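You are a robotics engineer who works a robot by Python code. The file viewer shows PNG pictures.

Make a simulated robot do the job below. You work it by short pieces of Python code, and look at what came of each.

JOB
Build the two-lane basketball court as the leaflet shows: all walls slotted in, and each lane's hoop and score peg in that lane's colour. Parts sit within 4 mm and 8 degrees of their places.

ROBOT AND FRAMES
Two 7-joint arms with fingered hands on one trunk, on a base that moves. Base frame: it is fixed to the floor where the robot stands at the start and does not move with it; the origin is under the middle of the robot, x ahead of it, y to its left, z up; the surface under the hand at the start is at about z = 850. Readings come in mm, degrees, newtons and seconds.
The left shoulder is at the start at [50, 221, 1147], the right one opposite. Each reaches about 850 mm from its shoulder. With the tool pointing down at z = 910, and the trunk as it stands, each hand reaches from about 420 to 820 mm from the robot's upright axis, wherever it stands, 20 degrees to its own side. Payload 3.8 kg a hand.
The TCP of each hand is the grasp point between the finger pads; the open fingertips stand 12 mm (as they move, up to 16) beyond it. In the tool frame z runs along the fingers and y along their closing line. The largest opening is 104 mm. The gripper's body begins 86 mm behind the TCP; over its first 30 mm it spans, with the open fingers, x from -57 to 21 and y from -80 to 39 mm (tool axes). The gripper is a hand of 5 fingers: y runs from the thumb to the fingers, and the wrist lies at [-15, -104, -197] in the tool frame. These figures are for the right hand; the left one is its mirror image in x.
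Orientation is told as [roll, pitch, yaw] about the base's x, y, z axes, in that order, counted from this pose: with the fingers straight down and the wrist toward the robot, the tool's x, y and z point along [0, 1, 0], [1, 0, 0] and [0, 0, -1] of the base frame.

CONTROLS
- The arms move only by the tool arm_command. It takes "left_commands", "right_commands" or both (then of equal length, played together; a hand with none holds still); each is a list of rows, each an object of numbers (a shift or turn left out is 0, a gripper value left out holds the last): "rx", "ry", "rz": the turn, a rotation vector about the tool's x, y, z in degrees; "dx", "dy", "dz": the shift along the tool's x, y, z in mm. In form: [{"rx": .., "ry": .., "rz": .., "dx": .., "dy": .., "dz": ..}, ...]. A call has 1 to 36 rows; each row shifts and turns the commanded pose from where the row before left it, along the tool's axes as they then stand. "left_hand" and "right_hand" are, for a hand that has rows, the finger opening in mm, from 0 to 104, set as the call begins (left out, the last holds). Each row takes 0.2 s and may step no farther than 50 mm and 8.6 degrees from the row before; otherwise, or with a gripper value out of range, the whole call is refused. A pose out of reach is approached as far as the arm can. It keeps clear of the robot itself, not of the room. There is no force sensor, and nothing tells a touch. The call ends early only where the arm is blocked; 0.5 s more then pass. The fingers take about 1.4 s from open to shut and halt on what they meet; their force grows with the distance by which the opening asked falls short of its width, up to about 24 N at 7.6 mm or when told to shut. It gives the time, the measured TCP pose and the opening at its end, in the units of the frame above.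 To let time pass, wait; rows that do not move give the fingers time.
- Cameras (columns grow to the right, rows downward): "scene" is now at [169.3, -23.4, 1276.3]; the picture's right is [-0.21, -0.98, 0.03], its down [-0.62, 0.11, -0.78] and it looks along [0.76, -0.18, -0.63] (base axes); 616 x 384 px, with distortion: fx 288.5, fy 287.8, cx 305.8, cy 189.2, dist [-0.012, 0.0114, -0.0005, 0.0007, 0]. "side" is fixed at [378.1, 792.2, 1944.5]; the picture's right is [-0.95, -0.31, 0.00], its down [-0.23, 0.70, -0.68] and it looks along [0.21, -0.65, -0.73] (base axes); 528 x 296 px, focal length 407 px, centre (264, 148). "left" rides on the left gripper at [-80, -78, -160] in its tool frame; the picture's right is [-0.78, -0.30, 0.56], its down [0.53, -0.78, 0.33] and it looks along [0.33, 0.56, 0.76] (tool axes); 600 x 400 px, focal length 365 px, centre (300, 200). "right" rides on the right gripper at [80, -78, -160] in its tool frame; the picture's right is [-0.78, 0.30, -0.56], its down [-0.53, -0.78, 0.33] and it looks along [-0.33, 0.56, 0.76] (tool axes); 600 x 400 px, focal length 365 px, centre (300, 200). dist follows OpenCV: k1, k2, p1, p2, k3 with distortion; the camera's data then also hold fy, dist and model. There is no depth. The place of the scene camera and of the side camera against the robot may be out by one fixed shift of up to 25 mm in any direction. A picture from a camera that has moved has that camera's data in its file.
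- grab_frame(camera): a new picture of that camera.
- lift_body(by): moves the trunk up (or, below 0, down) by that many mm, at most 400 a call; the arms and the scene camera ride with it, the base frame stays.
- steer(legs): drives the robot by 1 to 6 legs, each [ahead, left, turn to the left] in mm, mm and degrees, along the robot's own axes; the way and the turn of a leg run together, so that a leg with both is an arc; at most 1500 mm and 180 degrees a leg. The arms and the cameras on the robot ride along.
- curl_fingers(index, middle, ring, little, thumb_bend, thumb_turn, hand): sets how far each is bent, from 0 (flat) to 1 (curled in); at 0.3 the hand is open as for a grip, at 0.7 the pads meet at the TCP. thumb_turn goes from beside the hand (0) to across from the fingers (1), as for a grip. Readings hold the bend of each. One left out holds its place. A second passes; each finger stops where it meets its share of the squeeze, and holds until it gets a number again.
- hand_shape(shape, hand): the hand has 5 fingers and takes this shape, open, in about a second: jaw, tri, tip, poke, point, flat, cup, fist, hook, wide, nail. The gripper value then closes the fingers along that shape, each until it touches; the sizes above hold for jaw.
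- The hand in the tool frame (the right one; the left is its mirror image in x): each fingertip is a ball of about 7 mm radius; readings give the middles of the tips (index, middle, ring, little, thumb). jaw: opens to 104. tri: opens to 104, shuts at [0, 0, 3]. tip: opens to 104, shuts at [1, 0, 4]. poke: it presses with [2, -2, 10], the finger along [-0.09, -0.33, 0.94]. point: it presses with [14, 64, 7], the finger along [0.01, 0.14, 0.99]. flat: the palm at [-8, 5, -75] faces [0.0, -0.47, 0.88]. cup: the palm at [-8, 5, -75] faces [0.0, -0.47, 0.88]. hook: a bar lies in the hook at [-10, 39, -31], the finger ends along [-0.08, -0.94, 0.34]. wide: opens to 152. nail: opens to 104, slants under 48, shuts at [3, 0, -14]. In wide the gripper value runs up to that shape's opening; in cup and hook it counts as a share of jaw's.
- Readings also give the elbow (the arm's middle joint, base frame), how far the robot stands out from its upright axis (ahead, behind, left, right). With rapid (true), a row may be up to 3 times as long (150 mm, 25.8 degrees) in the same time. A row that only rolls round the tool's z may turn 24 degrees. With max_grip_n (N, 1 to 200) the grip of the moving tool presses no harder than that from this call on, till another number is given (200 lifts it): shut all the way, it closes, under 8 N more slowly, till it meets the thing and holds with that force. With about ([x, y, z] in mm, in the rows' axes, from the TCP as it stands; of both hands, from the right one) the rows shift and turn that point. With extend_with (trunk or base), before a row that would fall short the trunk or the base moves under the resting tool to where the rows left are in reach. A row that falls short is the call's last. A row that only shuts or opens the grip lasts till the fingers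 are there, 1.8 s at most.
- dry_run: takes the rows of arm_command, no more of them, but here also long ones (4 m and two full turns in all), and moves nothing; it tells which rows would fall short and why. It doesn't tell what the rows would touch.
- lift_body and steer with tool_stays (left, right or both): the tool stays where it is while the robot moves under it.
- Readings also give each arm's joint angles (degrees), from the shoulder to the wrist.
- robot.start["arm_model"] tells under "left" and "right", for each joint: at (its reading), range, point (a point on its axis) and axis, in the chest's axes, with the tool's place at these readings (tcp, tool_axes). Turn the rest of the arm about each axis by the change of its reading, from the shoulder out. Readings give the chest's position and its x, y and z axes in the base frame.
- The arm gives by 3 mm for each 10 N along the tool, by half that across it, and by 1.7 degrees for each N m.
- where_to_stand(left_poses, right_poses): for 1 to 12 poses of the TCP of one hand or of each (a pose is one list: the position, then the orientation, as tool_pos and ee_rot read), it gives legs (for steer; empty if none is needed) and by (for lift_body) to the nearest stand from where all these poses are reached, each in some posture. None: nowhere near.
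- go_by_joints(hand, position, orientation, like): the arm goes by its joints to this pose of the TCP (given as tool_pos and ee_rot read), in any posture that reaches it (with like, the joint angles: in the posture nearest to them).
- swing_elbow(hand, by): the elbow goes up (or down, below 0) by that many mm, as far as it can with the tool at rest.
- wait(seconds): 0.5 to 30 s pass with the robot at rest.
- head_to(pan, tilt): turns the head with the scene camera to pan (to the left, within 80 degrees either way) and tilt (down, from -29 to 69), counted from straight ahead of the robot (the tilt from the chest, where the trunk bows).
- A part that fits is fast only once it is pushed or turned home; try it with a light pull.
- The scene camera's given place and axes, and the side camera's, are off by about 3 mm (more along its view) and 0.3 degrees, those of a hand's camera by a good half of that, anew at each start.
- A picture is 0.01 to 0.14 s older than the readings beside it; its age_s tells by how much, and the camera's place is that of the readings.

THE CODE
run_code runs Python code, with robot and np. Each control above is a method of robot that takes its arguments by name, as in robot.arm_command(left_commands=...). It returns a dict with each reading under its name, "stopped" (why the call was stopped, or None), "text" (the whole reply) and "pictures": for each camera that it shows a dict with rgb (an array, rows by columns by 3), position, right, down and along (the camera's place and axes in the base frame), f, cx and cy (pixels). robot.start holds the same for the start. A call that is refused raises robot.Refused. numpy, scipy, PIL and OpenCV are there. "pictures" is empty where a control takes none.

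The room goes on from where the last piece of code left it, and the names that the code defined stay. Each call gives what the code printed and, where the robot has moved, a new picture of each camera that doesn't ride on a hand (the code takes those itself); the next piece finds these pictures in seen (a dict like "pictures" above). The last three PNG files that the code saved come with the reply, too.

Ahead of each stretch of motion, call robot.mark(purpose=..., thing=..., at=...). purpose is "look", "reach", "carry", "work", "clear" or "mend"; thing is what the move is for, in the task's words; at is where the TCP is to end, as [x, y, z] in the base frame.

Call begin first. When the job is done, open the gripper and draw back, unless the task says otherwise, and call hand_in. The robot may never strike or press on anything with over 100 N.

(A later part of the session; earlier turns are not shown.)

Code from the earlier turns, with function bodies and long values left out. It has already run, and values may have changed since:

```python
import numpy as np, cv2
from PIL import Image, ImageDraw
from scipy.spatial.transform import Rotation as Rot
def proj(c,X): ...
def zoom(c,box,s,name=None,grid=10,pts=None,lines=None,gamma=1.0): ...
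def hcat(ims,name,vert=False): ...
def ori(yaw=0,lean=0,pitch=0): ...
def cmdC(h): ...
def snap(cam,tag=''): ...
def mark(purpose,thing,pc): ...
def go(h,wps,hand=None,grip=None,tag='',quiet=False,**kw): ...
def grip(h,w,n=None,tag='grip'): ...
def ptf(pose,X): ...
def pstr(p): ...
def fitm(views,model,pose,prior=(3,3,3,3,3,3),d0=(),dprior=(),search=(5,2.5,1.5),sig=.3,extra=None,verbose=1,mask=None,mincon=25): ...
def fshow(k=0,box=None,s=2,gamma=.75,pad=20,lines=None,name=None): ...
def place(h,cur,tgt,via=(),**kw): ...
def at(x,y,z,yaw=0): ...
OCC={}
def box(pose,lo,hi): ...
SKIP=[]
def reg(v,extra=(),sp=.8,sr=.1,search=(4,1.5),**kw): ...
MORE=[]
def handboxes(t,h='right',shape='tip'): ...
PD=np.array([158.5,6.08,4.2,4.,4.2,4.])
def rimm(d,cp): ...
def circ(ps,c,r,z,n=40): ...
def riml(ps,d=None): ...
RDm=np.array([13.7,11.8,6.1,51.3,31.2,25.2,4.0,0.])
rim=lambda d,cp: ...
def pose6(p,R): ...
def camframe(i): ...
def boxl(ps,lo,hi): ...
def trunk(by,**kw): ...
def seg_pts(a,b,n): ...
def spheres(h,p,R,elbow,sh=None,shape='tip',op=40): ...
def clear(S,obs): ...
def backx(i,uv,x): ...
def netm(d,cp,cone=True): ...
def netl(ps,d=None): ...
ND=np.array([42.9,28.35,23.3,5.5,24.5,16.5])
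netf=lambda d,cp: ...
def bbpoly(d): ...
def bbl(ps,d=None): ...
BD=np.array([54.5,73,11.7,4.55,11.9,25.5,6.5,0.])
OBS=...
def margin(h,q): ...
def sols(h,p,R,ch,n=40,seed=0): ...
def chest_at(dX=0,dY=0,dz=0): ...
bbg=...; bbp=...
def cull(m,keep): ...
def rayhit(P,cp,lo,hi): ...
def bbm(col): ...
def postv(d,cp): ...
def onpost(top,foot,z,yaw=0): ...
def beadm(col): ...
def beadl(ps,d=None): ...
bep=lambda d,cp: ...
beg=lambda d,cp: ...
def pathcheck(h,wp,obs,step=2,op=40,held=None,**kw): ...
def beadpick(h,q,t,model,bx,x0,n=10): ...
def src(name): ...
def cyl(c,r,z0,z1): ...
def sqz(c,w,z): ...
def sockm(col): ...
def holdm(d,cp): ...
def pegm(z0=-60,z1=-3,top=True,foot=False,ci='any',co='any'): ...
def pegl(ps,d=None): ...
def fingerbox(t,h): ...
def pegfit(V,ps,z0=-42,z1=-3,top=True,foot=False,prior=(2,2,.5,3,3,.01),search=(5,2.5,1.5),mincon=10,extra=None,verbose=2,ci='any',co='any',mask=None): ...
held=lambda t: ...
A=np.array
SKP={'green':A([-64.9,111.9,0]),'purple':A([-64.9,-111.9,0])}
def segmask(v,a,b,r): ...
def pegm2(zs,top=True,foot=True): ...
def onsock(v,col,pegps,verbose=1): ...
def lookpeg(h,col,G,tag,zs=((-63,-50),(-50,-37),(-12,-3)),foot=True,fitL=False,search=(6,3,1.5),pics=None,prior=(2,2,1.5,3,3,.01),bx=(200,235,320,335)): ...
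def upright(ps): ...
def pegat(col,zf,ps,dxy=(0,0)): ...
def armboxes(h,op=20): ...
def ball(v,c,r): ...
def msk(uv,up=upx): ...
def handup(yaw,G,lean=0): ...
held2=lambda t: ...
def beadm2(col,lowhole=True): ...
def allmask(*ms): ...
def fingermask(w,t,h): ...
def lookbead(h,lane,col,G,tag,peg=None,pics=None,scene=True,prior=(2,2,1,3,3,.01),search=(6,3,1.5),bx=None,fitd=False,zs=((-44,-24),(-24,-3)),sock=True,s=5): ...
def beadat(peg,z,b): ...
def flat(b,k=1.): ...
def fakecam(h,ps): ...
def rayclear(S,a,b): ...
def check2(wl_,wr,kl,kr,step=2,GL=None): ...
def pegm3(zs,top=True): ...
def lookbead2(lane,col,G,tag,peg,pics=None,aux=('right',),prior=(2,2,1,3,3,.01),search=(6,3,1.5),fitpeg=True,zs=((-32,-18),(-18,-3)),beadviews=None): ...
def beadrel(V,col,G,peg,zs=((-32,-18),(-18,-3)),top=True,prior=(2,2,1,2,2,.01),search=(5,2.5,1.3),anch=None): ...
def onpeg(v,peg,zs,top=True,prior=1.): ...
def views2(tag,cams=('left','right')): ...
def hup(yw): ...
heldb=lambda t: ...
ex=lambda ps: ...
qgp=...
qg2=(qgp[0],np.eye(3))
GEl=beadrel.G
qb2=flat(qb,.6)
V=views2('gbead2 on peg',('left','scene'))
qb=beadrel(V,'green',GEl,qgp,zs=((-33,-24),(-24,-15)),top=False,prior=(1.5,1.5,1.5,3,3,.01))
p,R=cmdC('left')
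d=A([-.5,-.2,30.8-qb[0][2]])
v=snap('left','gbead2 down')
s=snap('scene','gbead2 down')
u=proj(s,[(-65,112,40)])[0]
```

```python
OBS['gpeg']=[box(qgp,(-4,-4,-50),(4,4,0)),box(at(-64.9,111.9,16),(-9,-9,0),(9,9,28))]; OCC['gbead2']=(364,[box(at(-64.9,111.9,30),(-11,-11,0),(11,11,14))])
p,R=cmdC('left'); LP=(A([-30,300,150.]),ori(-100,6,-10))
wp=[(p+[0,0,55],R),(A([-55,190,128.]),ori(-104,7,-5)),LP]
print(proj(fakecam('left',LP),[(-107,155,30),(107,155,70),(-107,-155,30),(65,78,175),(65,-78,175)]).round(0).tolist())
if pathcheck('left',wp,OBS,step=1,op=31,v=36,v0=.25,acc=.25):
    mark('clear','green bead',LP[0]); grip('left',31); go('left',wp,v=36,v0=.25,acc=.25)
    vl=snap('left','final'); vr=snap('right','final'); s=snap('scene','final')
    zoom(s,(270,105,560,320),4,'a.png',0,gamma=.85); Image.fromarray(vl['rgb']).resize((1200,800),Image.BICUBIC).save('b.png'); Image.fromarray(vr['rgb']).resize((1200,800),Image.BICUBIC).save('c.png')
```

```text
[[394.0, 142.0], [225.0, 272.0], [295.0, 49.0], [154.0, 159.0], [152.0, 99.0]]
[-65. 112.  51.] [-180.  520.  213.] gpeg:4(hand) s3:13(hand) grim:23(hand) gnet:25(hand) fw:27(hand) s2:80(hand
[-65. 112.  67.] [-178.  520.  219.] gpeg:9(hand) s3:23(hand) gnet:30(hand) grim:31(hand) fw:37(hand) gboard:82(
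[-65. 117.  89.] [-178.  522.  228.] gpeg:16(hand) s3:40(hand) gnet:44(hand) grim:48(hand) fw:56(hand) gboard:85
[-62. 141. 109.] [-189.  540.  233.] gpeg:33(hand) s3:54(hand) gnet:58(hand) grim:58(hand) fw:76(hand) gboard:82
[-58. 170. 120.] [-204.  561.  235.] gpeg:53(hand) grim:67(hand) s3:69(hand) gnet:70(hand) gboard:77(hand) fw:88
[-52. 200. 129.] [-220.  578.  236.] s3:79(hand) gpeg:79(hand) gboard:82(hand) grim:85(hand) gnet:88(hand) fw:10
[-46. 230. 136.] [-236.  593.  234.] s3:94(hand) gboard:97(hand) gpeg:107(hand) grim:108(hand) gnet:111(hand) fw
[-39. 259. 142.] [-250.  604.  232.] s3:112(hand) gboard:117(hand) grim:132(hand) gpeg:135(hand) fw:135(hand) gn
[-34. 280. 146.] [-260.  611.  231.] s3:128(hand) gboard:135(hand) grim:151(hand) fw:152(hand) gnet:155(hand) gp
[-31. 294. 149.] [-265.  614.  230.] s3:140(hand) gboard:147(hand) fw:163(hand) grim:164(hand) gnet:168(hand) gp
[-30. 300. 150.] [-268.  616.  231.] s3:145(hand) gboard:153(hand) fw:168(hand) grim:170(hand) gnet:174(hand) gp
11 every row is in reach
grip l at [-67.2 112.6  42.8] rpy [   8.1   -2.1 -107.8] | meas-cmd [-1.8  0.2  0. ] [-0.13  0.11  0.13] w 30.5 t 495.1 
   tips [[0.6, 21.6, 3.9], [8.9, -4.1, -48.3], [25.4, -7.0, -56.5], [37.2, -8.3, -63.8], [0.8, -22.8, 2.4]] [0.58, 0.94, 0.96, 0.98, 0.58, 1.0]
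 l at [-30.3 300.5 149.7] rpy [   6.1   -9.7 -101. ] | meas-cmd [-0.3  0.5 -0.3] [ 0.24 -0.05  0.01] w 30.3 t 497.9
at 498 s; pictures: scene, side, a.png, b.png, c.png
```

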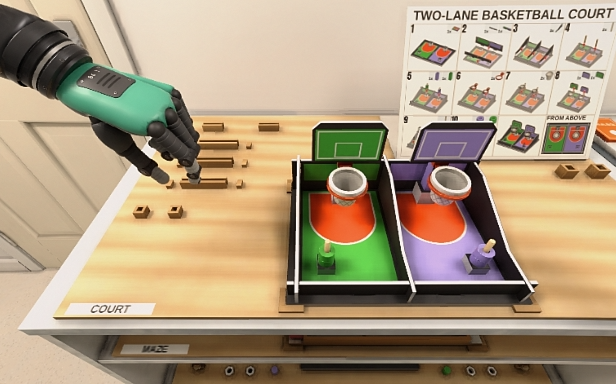

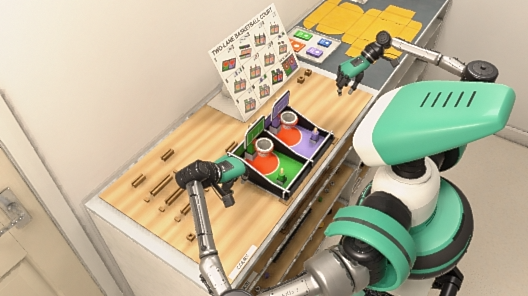

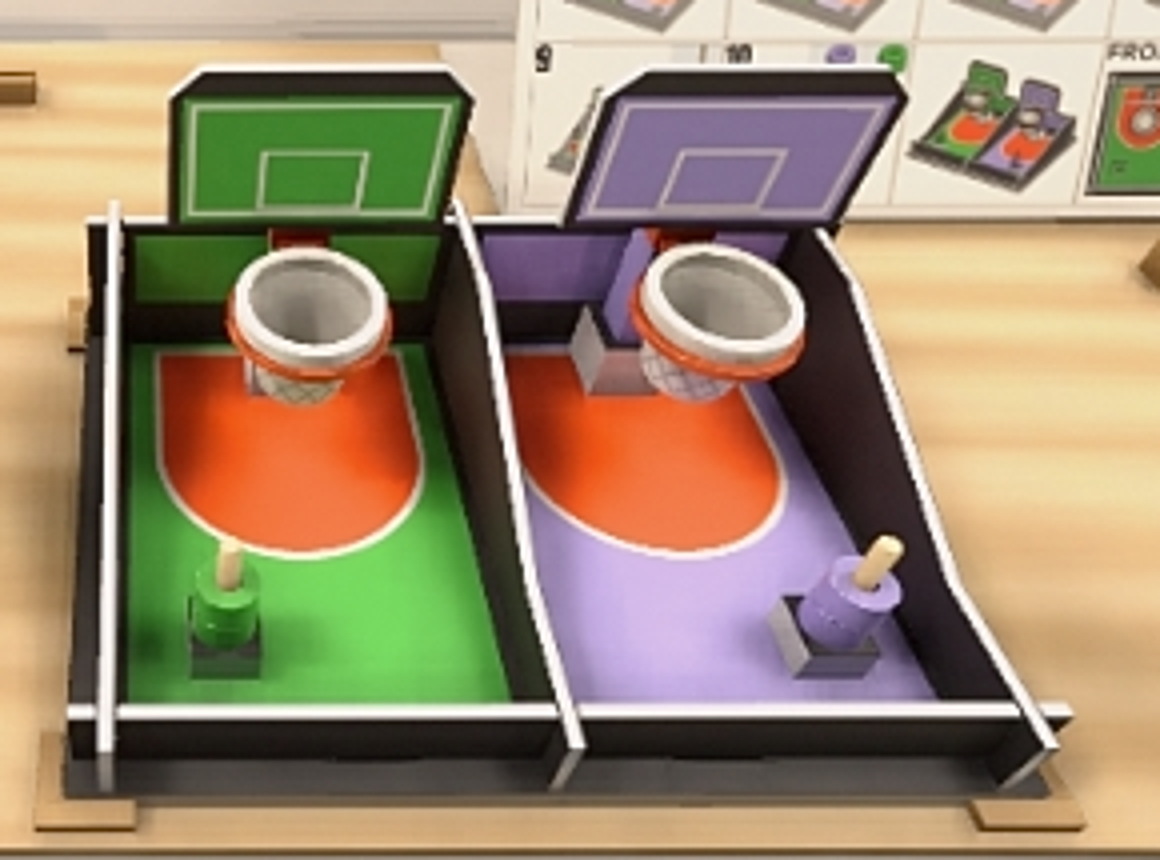

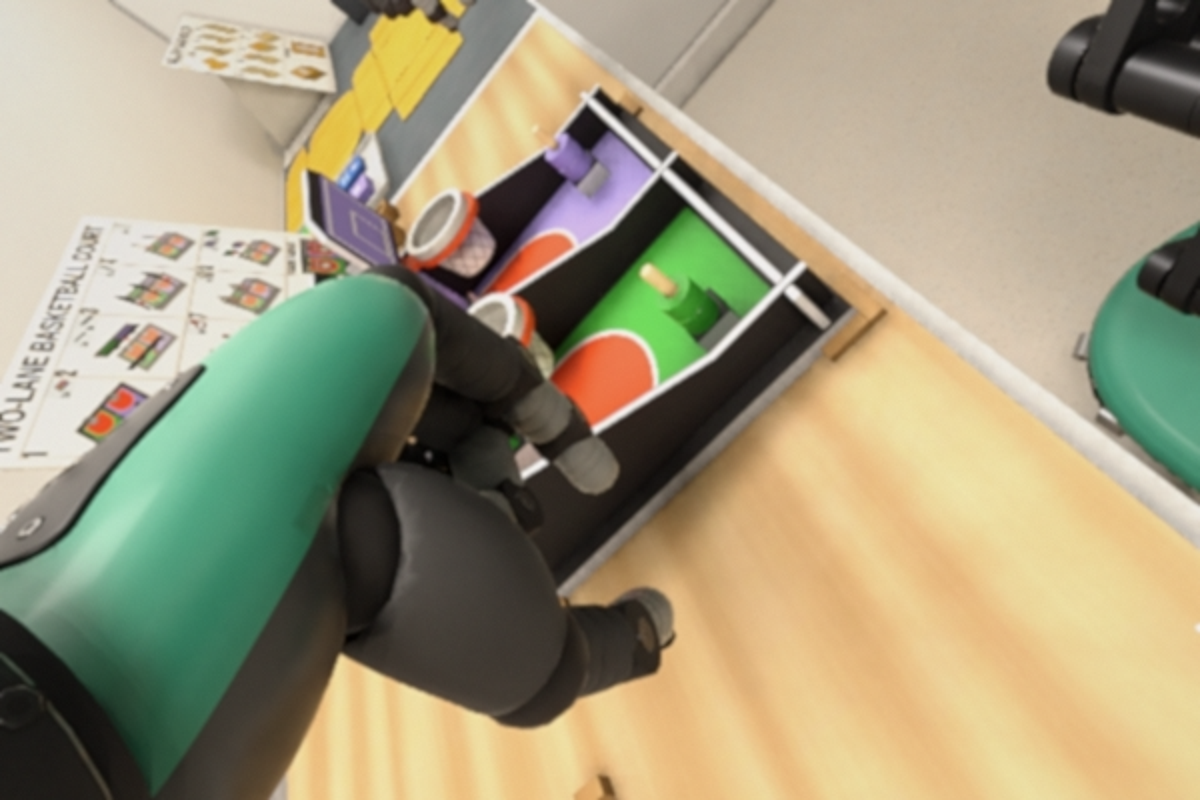

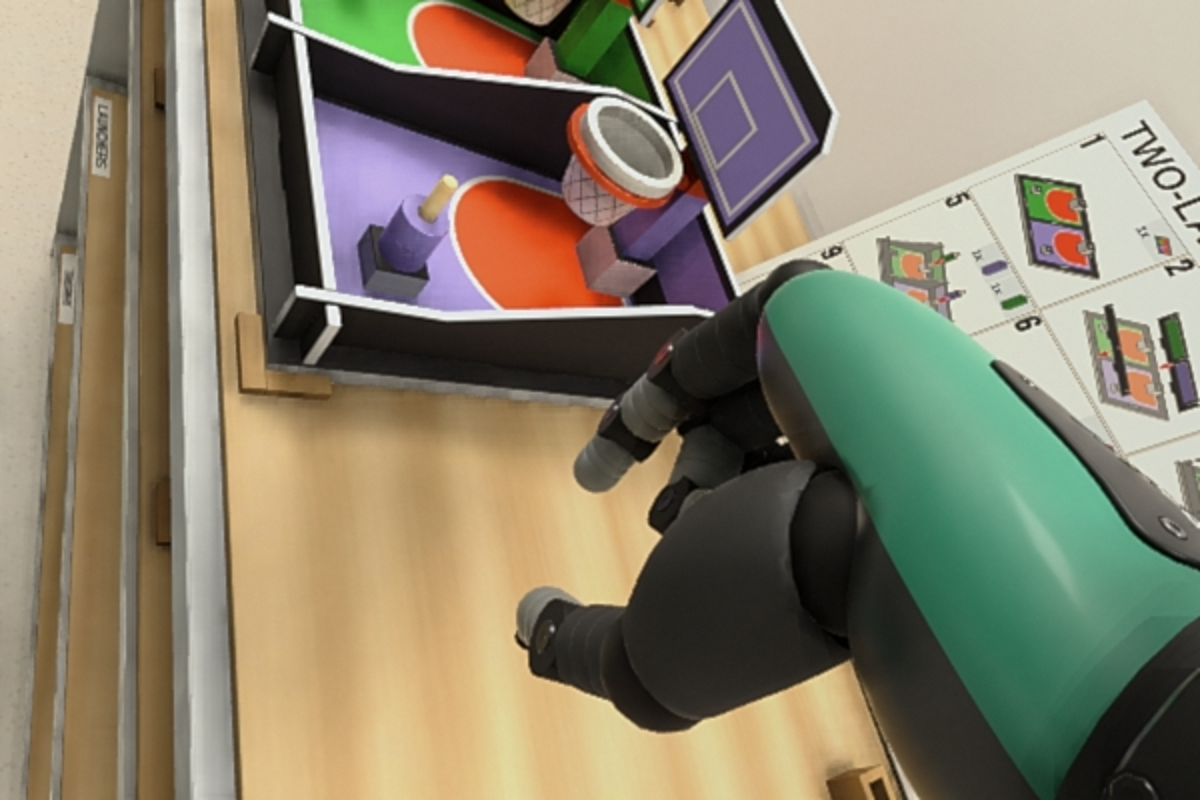

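```python
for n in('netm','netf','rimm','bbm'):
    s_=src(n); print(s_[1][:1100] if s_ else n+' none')
print('ND',ND,'BD',BD,'PD',PD)
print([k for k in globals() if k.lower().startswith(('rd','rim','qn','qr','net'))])
for k in('prim','grim','pnet','gnet','gsleeve','psleeve','gboard','pboard'): print(k,[(pstr(b[0]),b[1].tolist(),b[2].tolist()) for b in OCC[k][1]][:2])
```

```text
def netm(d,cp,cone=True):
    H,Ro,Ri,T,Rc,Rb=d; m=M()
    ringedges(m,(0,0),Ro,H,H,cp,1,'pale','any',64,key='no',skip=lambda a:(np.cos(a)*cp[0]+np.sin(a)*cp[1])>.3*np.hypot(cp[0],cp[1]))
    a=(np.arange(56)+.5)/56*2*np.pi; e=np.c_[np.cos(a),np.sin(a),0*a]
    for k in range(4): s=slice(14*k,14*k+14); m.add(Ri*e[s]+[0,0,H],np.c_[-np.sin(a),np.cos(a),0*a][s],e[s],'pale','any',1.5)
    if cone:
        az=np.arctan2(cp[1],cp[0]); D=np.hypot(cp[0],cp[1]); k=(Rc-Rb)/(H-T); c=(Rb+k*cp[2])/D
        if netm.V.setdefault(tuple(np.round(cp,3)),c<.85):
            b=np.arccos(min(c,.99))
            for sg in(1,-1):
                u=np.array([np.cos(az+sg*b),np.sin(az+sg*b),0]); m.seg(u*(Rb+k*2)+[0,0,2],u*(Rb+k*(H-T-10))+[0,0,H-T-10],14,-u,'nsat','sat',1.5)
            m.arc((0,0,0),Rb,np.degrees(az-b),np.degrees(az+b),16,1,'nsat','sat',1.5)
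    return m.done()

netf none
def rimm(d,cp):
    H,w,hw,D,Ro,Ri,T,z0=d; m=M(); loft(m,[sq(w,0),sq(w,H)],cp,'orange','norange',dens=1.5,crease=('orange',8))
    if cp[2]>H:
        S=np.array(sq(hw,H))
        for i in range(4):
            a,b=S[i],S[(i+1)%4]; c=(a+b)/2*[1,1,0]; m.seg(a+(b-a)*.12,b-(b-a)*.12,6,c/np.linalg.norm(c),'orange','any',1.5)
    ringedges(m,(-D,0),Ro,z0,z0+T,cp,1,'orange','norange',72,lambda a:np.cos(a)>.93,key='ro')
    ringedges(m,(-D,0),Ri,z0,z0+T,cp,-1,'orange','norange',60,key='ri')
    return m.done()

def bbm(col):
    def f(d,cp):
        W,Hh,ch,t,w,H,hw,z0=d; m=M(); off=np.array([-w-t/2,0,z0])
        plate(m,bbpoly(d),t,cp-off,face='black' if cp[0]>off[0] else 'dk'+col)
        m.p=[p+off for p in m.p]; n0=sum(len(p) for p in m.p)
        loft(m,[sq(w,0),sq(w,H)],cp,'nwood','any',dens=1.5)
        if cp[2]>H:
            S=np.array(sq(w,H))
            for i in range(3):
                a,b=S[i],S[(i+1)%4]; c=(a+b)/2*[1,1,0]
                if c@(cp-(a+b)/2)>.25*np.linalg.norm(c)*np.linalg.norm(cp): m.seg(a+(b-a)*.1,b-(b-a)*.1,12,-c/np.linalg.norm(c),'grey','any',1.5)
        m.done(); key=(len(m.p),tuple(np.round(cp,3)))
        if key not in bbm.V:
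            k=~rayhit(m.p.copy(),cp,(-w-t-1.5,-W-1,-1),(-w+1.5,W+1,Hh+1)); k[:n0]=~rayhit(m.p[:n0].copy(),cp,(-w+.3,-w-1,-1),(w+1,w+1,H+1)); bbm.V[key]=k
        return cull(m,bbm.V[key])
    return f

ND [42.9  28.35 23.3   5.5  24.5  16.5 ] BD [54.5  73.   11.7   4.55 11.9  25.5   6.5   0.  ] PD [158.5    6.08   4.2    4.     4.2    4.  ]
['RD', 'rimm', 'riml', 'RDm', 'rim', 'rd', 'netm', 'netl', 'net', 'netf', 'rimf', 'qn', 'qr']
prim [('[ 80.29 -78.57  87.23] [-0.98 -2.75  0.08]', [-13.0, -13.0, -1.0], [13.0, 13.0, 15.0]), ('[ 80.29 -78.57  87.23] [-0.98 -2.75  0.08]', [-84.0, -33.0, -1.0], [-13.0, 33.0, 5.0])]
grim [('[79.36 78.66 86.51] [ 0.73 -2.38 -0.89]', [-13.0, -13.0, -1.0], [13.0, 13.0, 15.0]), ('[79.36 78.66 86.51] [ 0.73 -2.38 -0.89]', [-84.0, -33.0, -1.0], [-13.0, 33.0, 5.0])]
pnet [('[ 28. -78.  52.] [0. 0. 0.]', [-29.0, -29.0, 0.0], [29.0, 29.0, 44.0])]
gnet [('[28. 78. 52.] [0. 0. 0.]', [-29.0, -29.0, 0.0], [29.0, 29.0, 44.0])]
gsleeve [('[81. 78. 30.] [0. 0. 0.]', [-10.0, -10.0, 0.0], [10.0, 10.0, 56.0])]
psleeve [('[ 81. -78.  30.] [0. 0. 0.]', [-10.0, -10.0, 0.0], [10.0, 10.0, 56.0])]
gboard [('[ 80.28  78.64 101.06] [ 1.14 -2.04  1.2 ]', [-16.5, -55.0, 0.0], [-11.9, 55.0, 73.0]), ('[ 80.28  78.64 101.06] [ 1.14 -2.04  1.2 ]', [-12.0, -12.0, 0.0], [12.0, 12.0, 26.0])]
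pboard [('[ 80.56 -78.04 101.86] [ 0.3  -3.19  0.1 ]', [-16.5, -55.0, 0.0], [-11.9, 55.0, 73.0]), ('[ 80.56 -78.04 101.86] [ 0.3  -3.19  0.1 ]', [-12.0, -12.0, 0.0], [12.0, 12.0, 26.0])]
at 498 s; pictures: none, as the robot has not moved
```

```python
print('RDm',RDm)
MORE[:]=handboxes(cmdC('left'),'left')+handboxes(cmdC('right'),'right'); SKIP[:]=[]
FS=reg(s,sp=1.0,sr=.15,search=(6,3,1.5)); FR=reg(vr,sp=1.3,sr=.12,search=(6,3,1.5)); FL=reg(vl,sp=1.3,sr=.12,search=(6,3,1.5))
def fx(model):
    def f(d,cp):
        m=model(d,cp); m.fixed=True; return m
    return f
ims=[]
for nm,y,V in(('gnet',78,[FS,FL]),('pnet',-78,[FS,FR,FL])):
    SKIP[:]=[nm,nm[0]+'rim']
    qn=fitm(V,fx(netf),(A([31,y,52.]),Rot.from_euler('y',-3,degrees=True).as_matrix()),prior=(3,3,3,3,3,.01),search=(4,2.5,1.5),mincon=14)
    print(nm,'top',ptf(qn,(0,0,42.9)).round(1),'mid',ptf(qn,(0,0,25)).round(1),'foot',qn[0].round(1))
    ims+=[fshow(k,s=4,pad=12) for k in range(len(V))]
hcat(ims,'a.png'); ims=[]
for nm,y,md,V in(('gboard',78,bbg,[FS]),('pboard',-78,bbp,[FS,FR])):
    SKIP[:]=[nm,nm[0]+'post']
    q_=fitm(V,fx(md),(A([80.5,y,101.6]),Rot.from_euler('y',-3,degrees=True).as_matrix()),prior=(1,1,1,2,2,3),search=(4,2.5,1.5),mincon=14)
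    print(nm,'collar',ptf(q_,(0,0,13)).round(1),'plate centre',ptf(q_,(-14,0,36)).round(1))
    ims+=[fshow(k,s=4,pad=12) for k in range(len(V))]
hcat(ims,'b.png'); SKIP[:]=[]
ims=[]
for v,lanes in((FS,('green','purple')),(FR,('purple',)),(FL,('green',))):
    for ln in lanes:
        c=SKP[ln]; u=proj(v,[c+[0,0,35]])[0]; r=42*v['f']/np.linalg.norm(c-v['position'])
        ims.append(zoom(v,(u[0]-r,u[1]-r,u[0]+r,u[1]+r),170/r,None,0,lines=beadl(at(*(c+[0,0,30.3])))[1:]+pegl(at(*(c+[0,0,65])))[:1]))
hcat(ims,'c.png')
```

```text
RDm [13.7 11.8  6.1 51.3 31.2 25.2  4.   0. ]
reg #368 scene [ 2.43  2.68 -0.15 -0.   -0.02  0.06] sd [0.98 0.9  0.67 0.1  0.11 0.09] n [171] rms 0.14
reg #367 right [ 2.15  0.66  0.02 -0.06  0.01  0.01] sd [1.   0.66 0.96 0.09 0.11 0.07] n [68] rms 0.08
reg #366 left [-0.15 -0.71  1.59  0.21 -0.05 -0.23] sd [0.69 0.6  0.91 0.08 0.11 0.05] n [171] rms 0.23
fit [29.29 78.9  52.81] [ 0.1  -3.73 -0.01]  sd [1.63 0.48 1.2  0.53 0.5  0.01] n [94, 0]
gnet top [26.5 78.8 95.6] mid [27.7 78.9 77.8] foot [29.3 78.9 52.8]
fit [ 31.31 -78.9   52.72] [-0.34 -3.88  0.02]  sd [0.19 0.13 0.07 0.18 0.22 0.01] n [94, 94, 21]
pnet top [ 28.4 -78.7  95.5] mid [ 29.6 -78.8  77.7] foot [ 31.3 -78.9  52.7]
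fit [ 80.42  77.29 103.25] [-0.55 -4.55 -1.3 ]  sd [0.81 0.33 0.9  0.35 1.07 0.45] n [108]
gboard collar [ 79.4  77.4 116.2] plate centre [ 63.6  78.  138. ]
fit [ 78.89 -78.6  101.22] [-0.22 -2.03 -0.29]  sd [0.16 0.12 0.13 0.16 0.19 0.15] n [108, 81]
pboard collar [ 78.4 -78.5 114.2] plate centre [ 63.6 -78.4 136.7]
at 498 s; pictures: a.png, b.png, c.png
```

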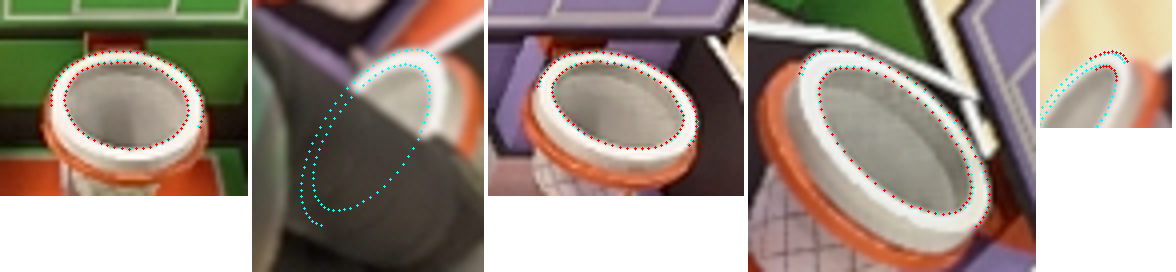

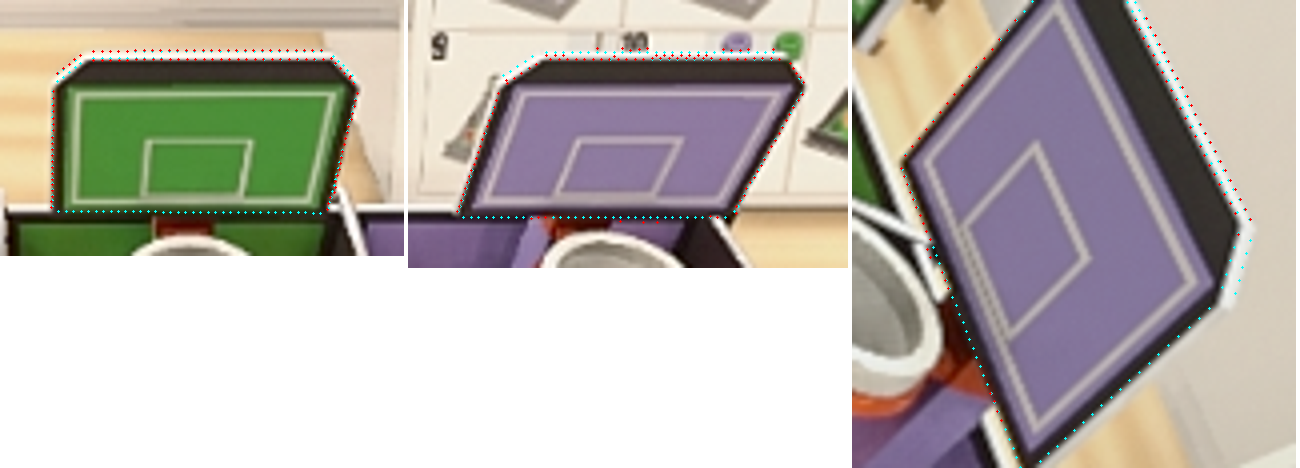

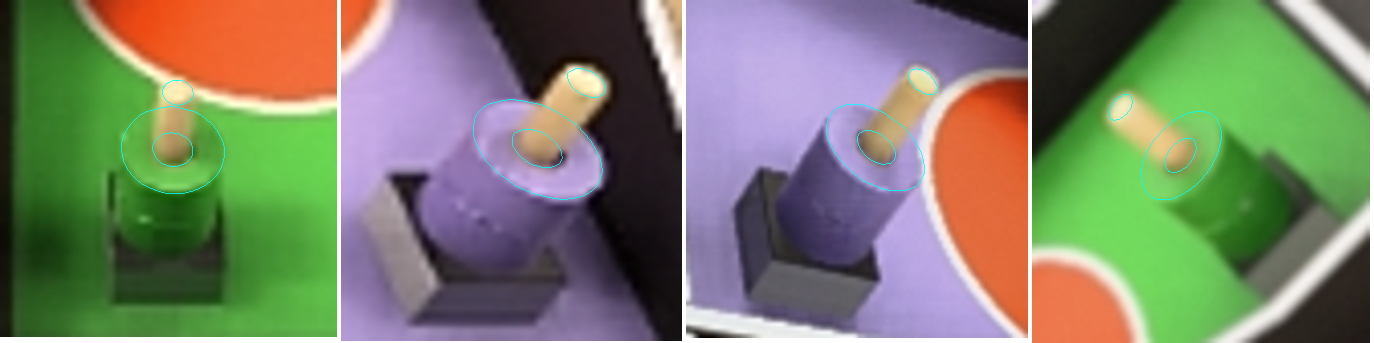

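Request:
hand_in()

```text
Handed in.
```

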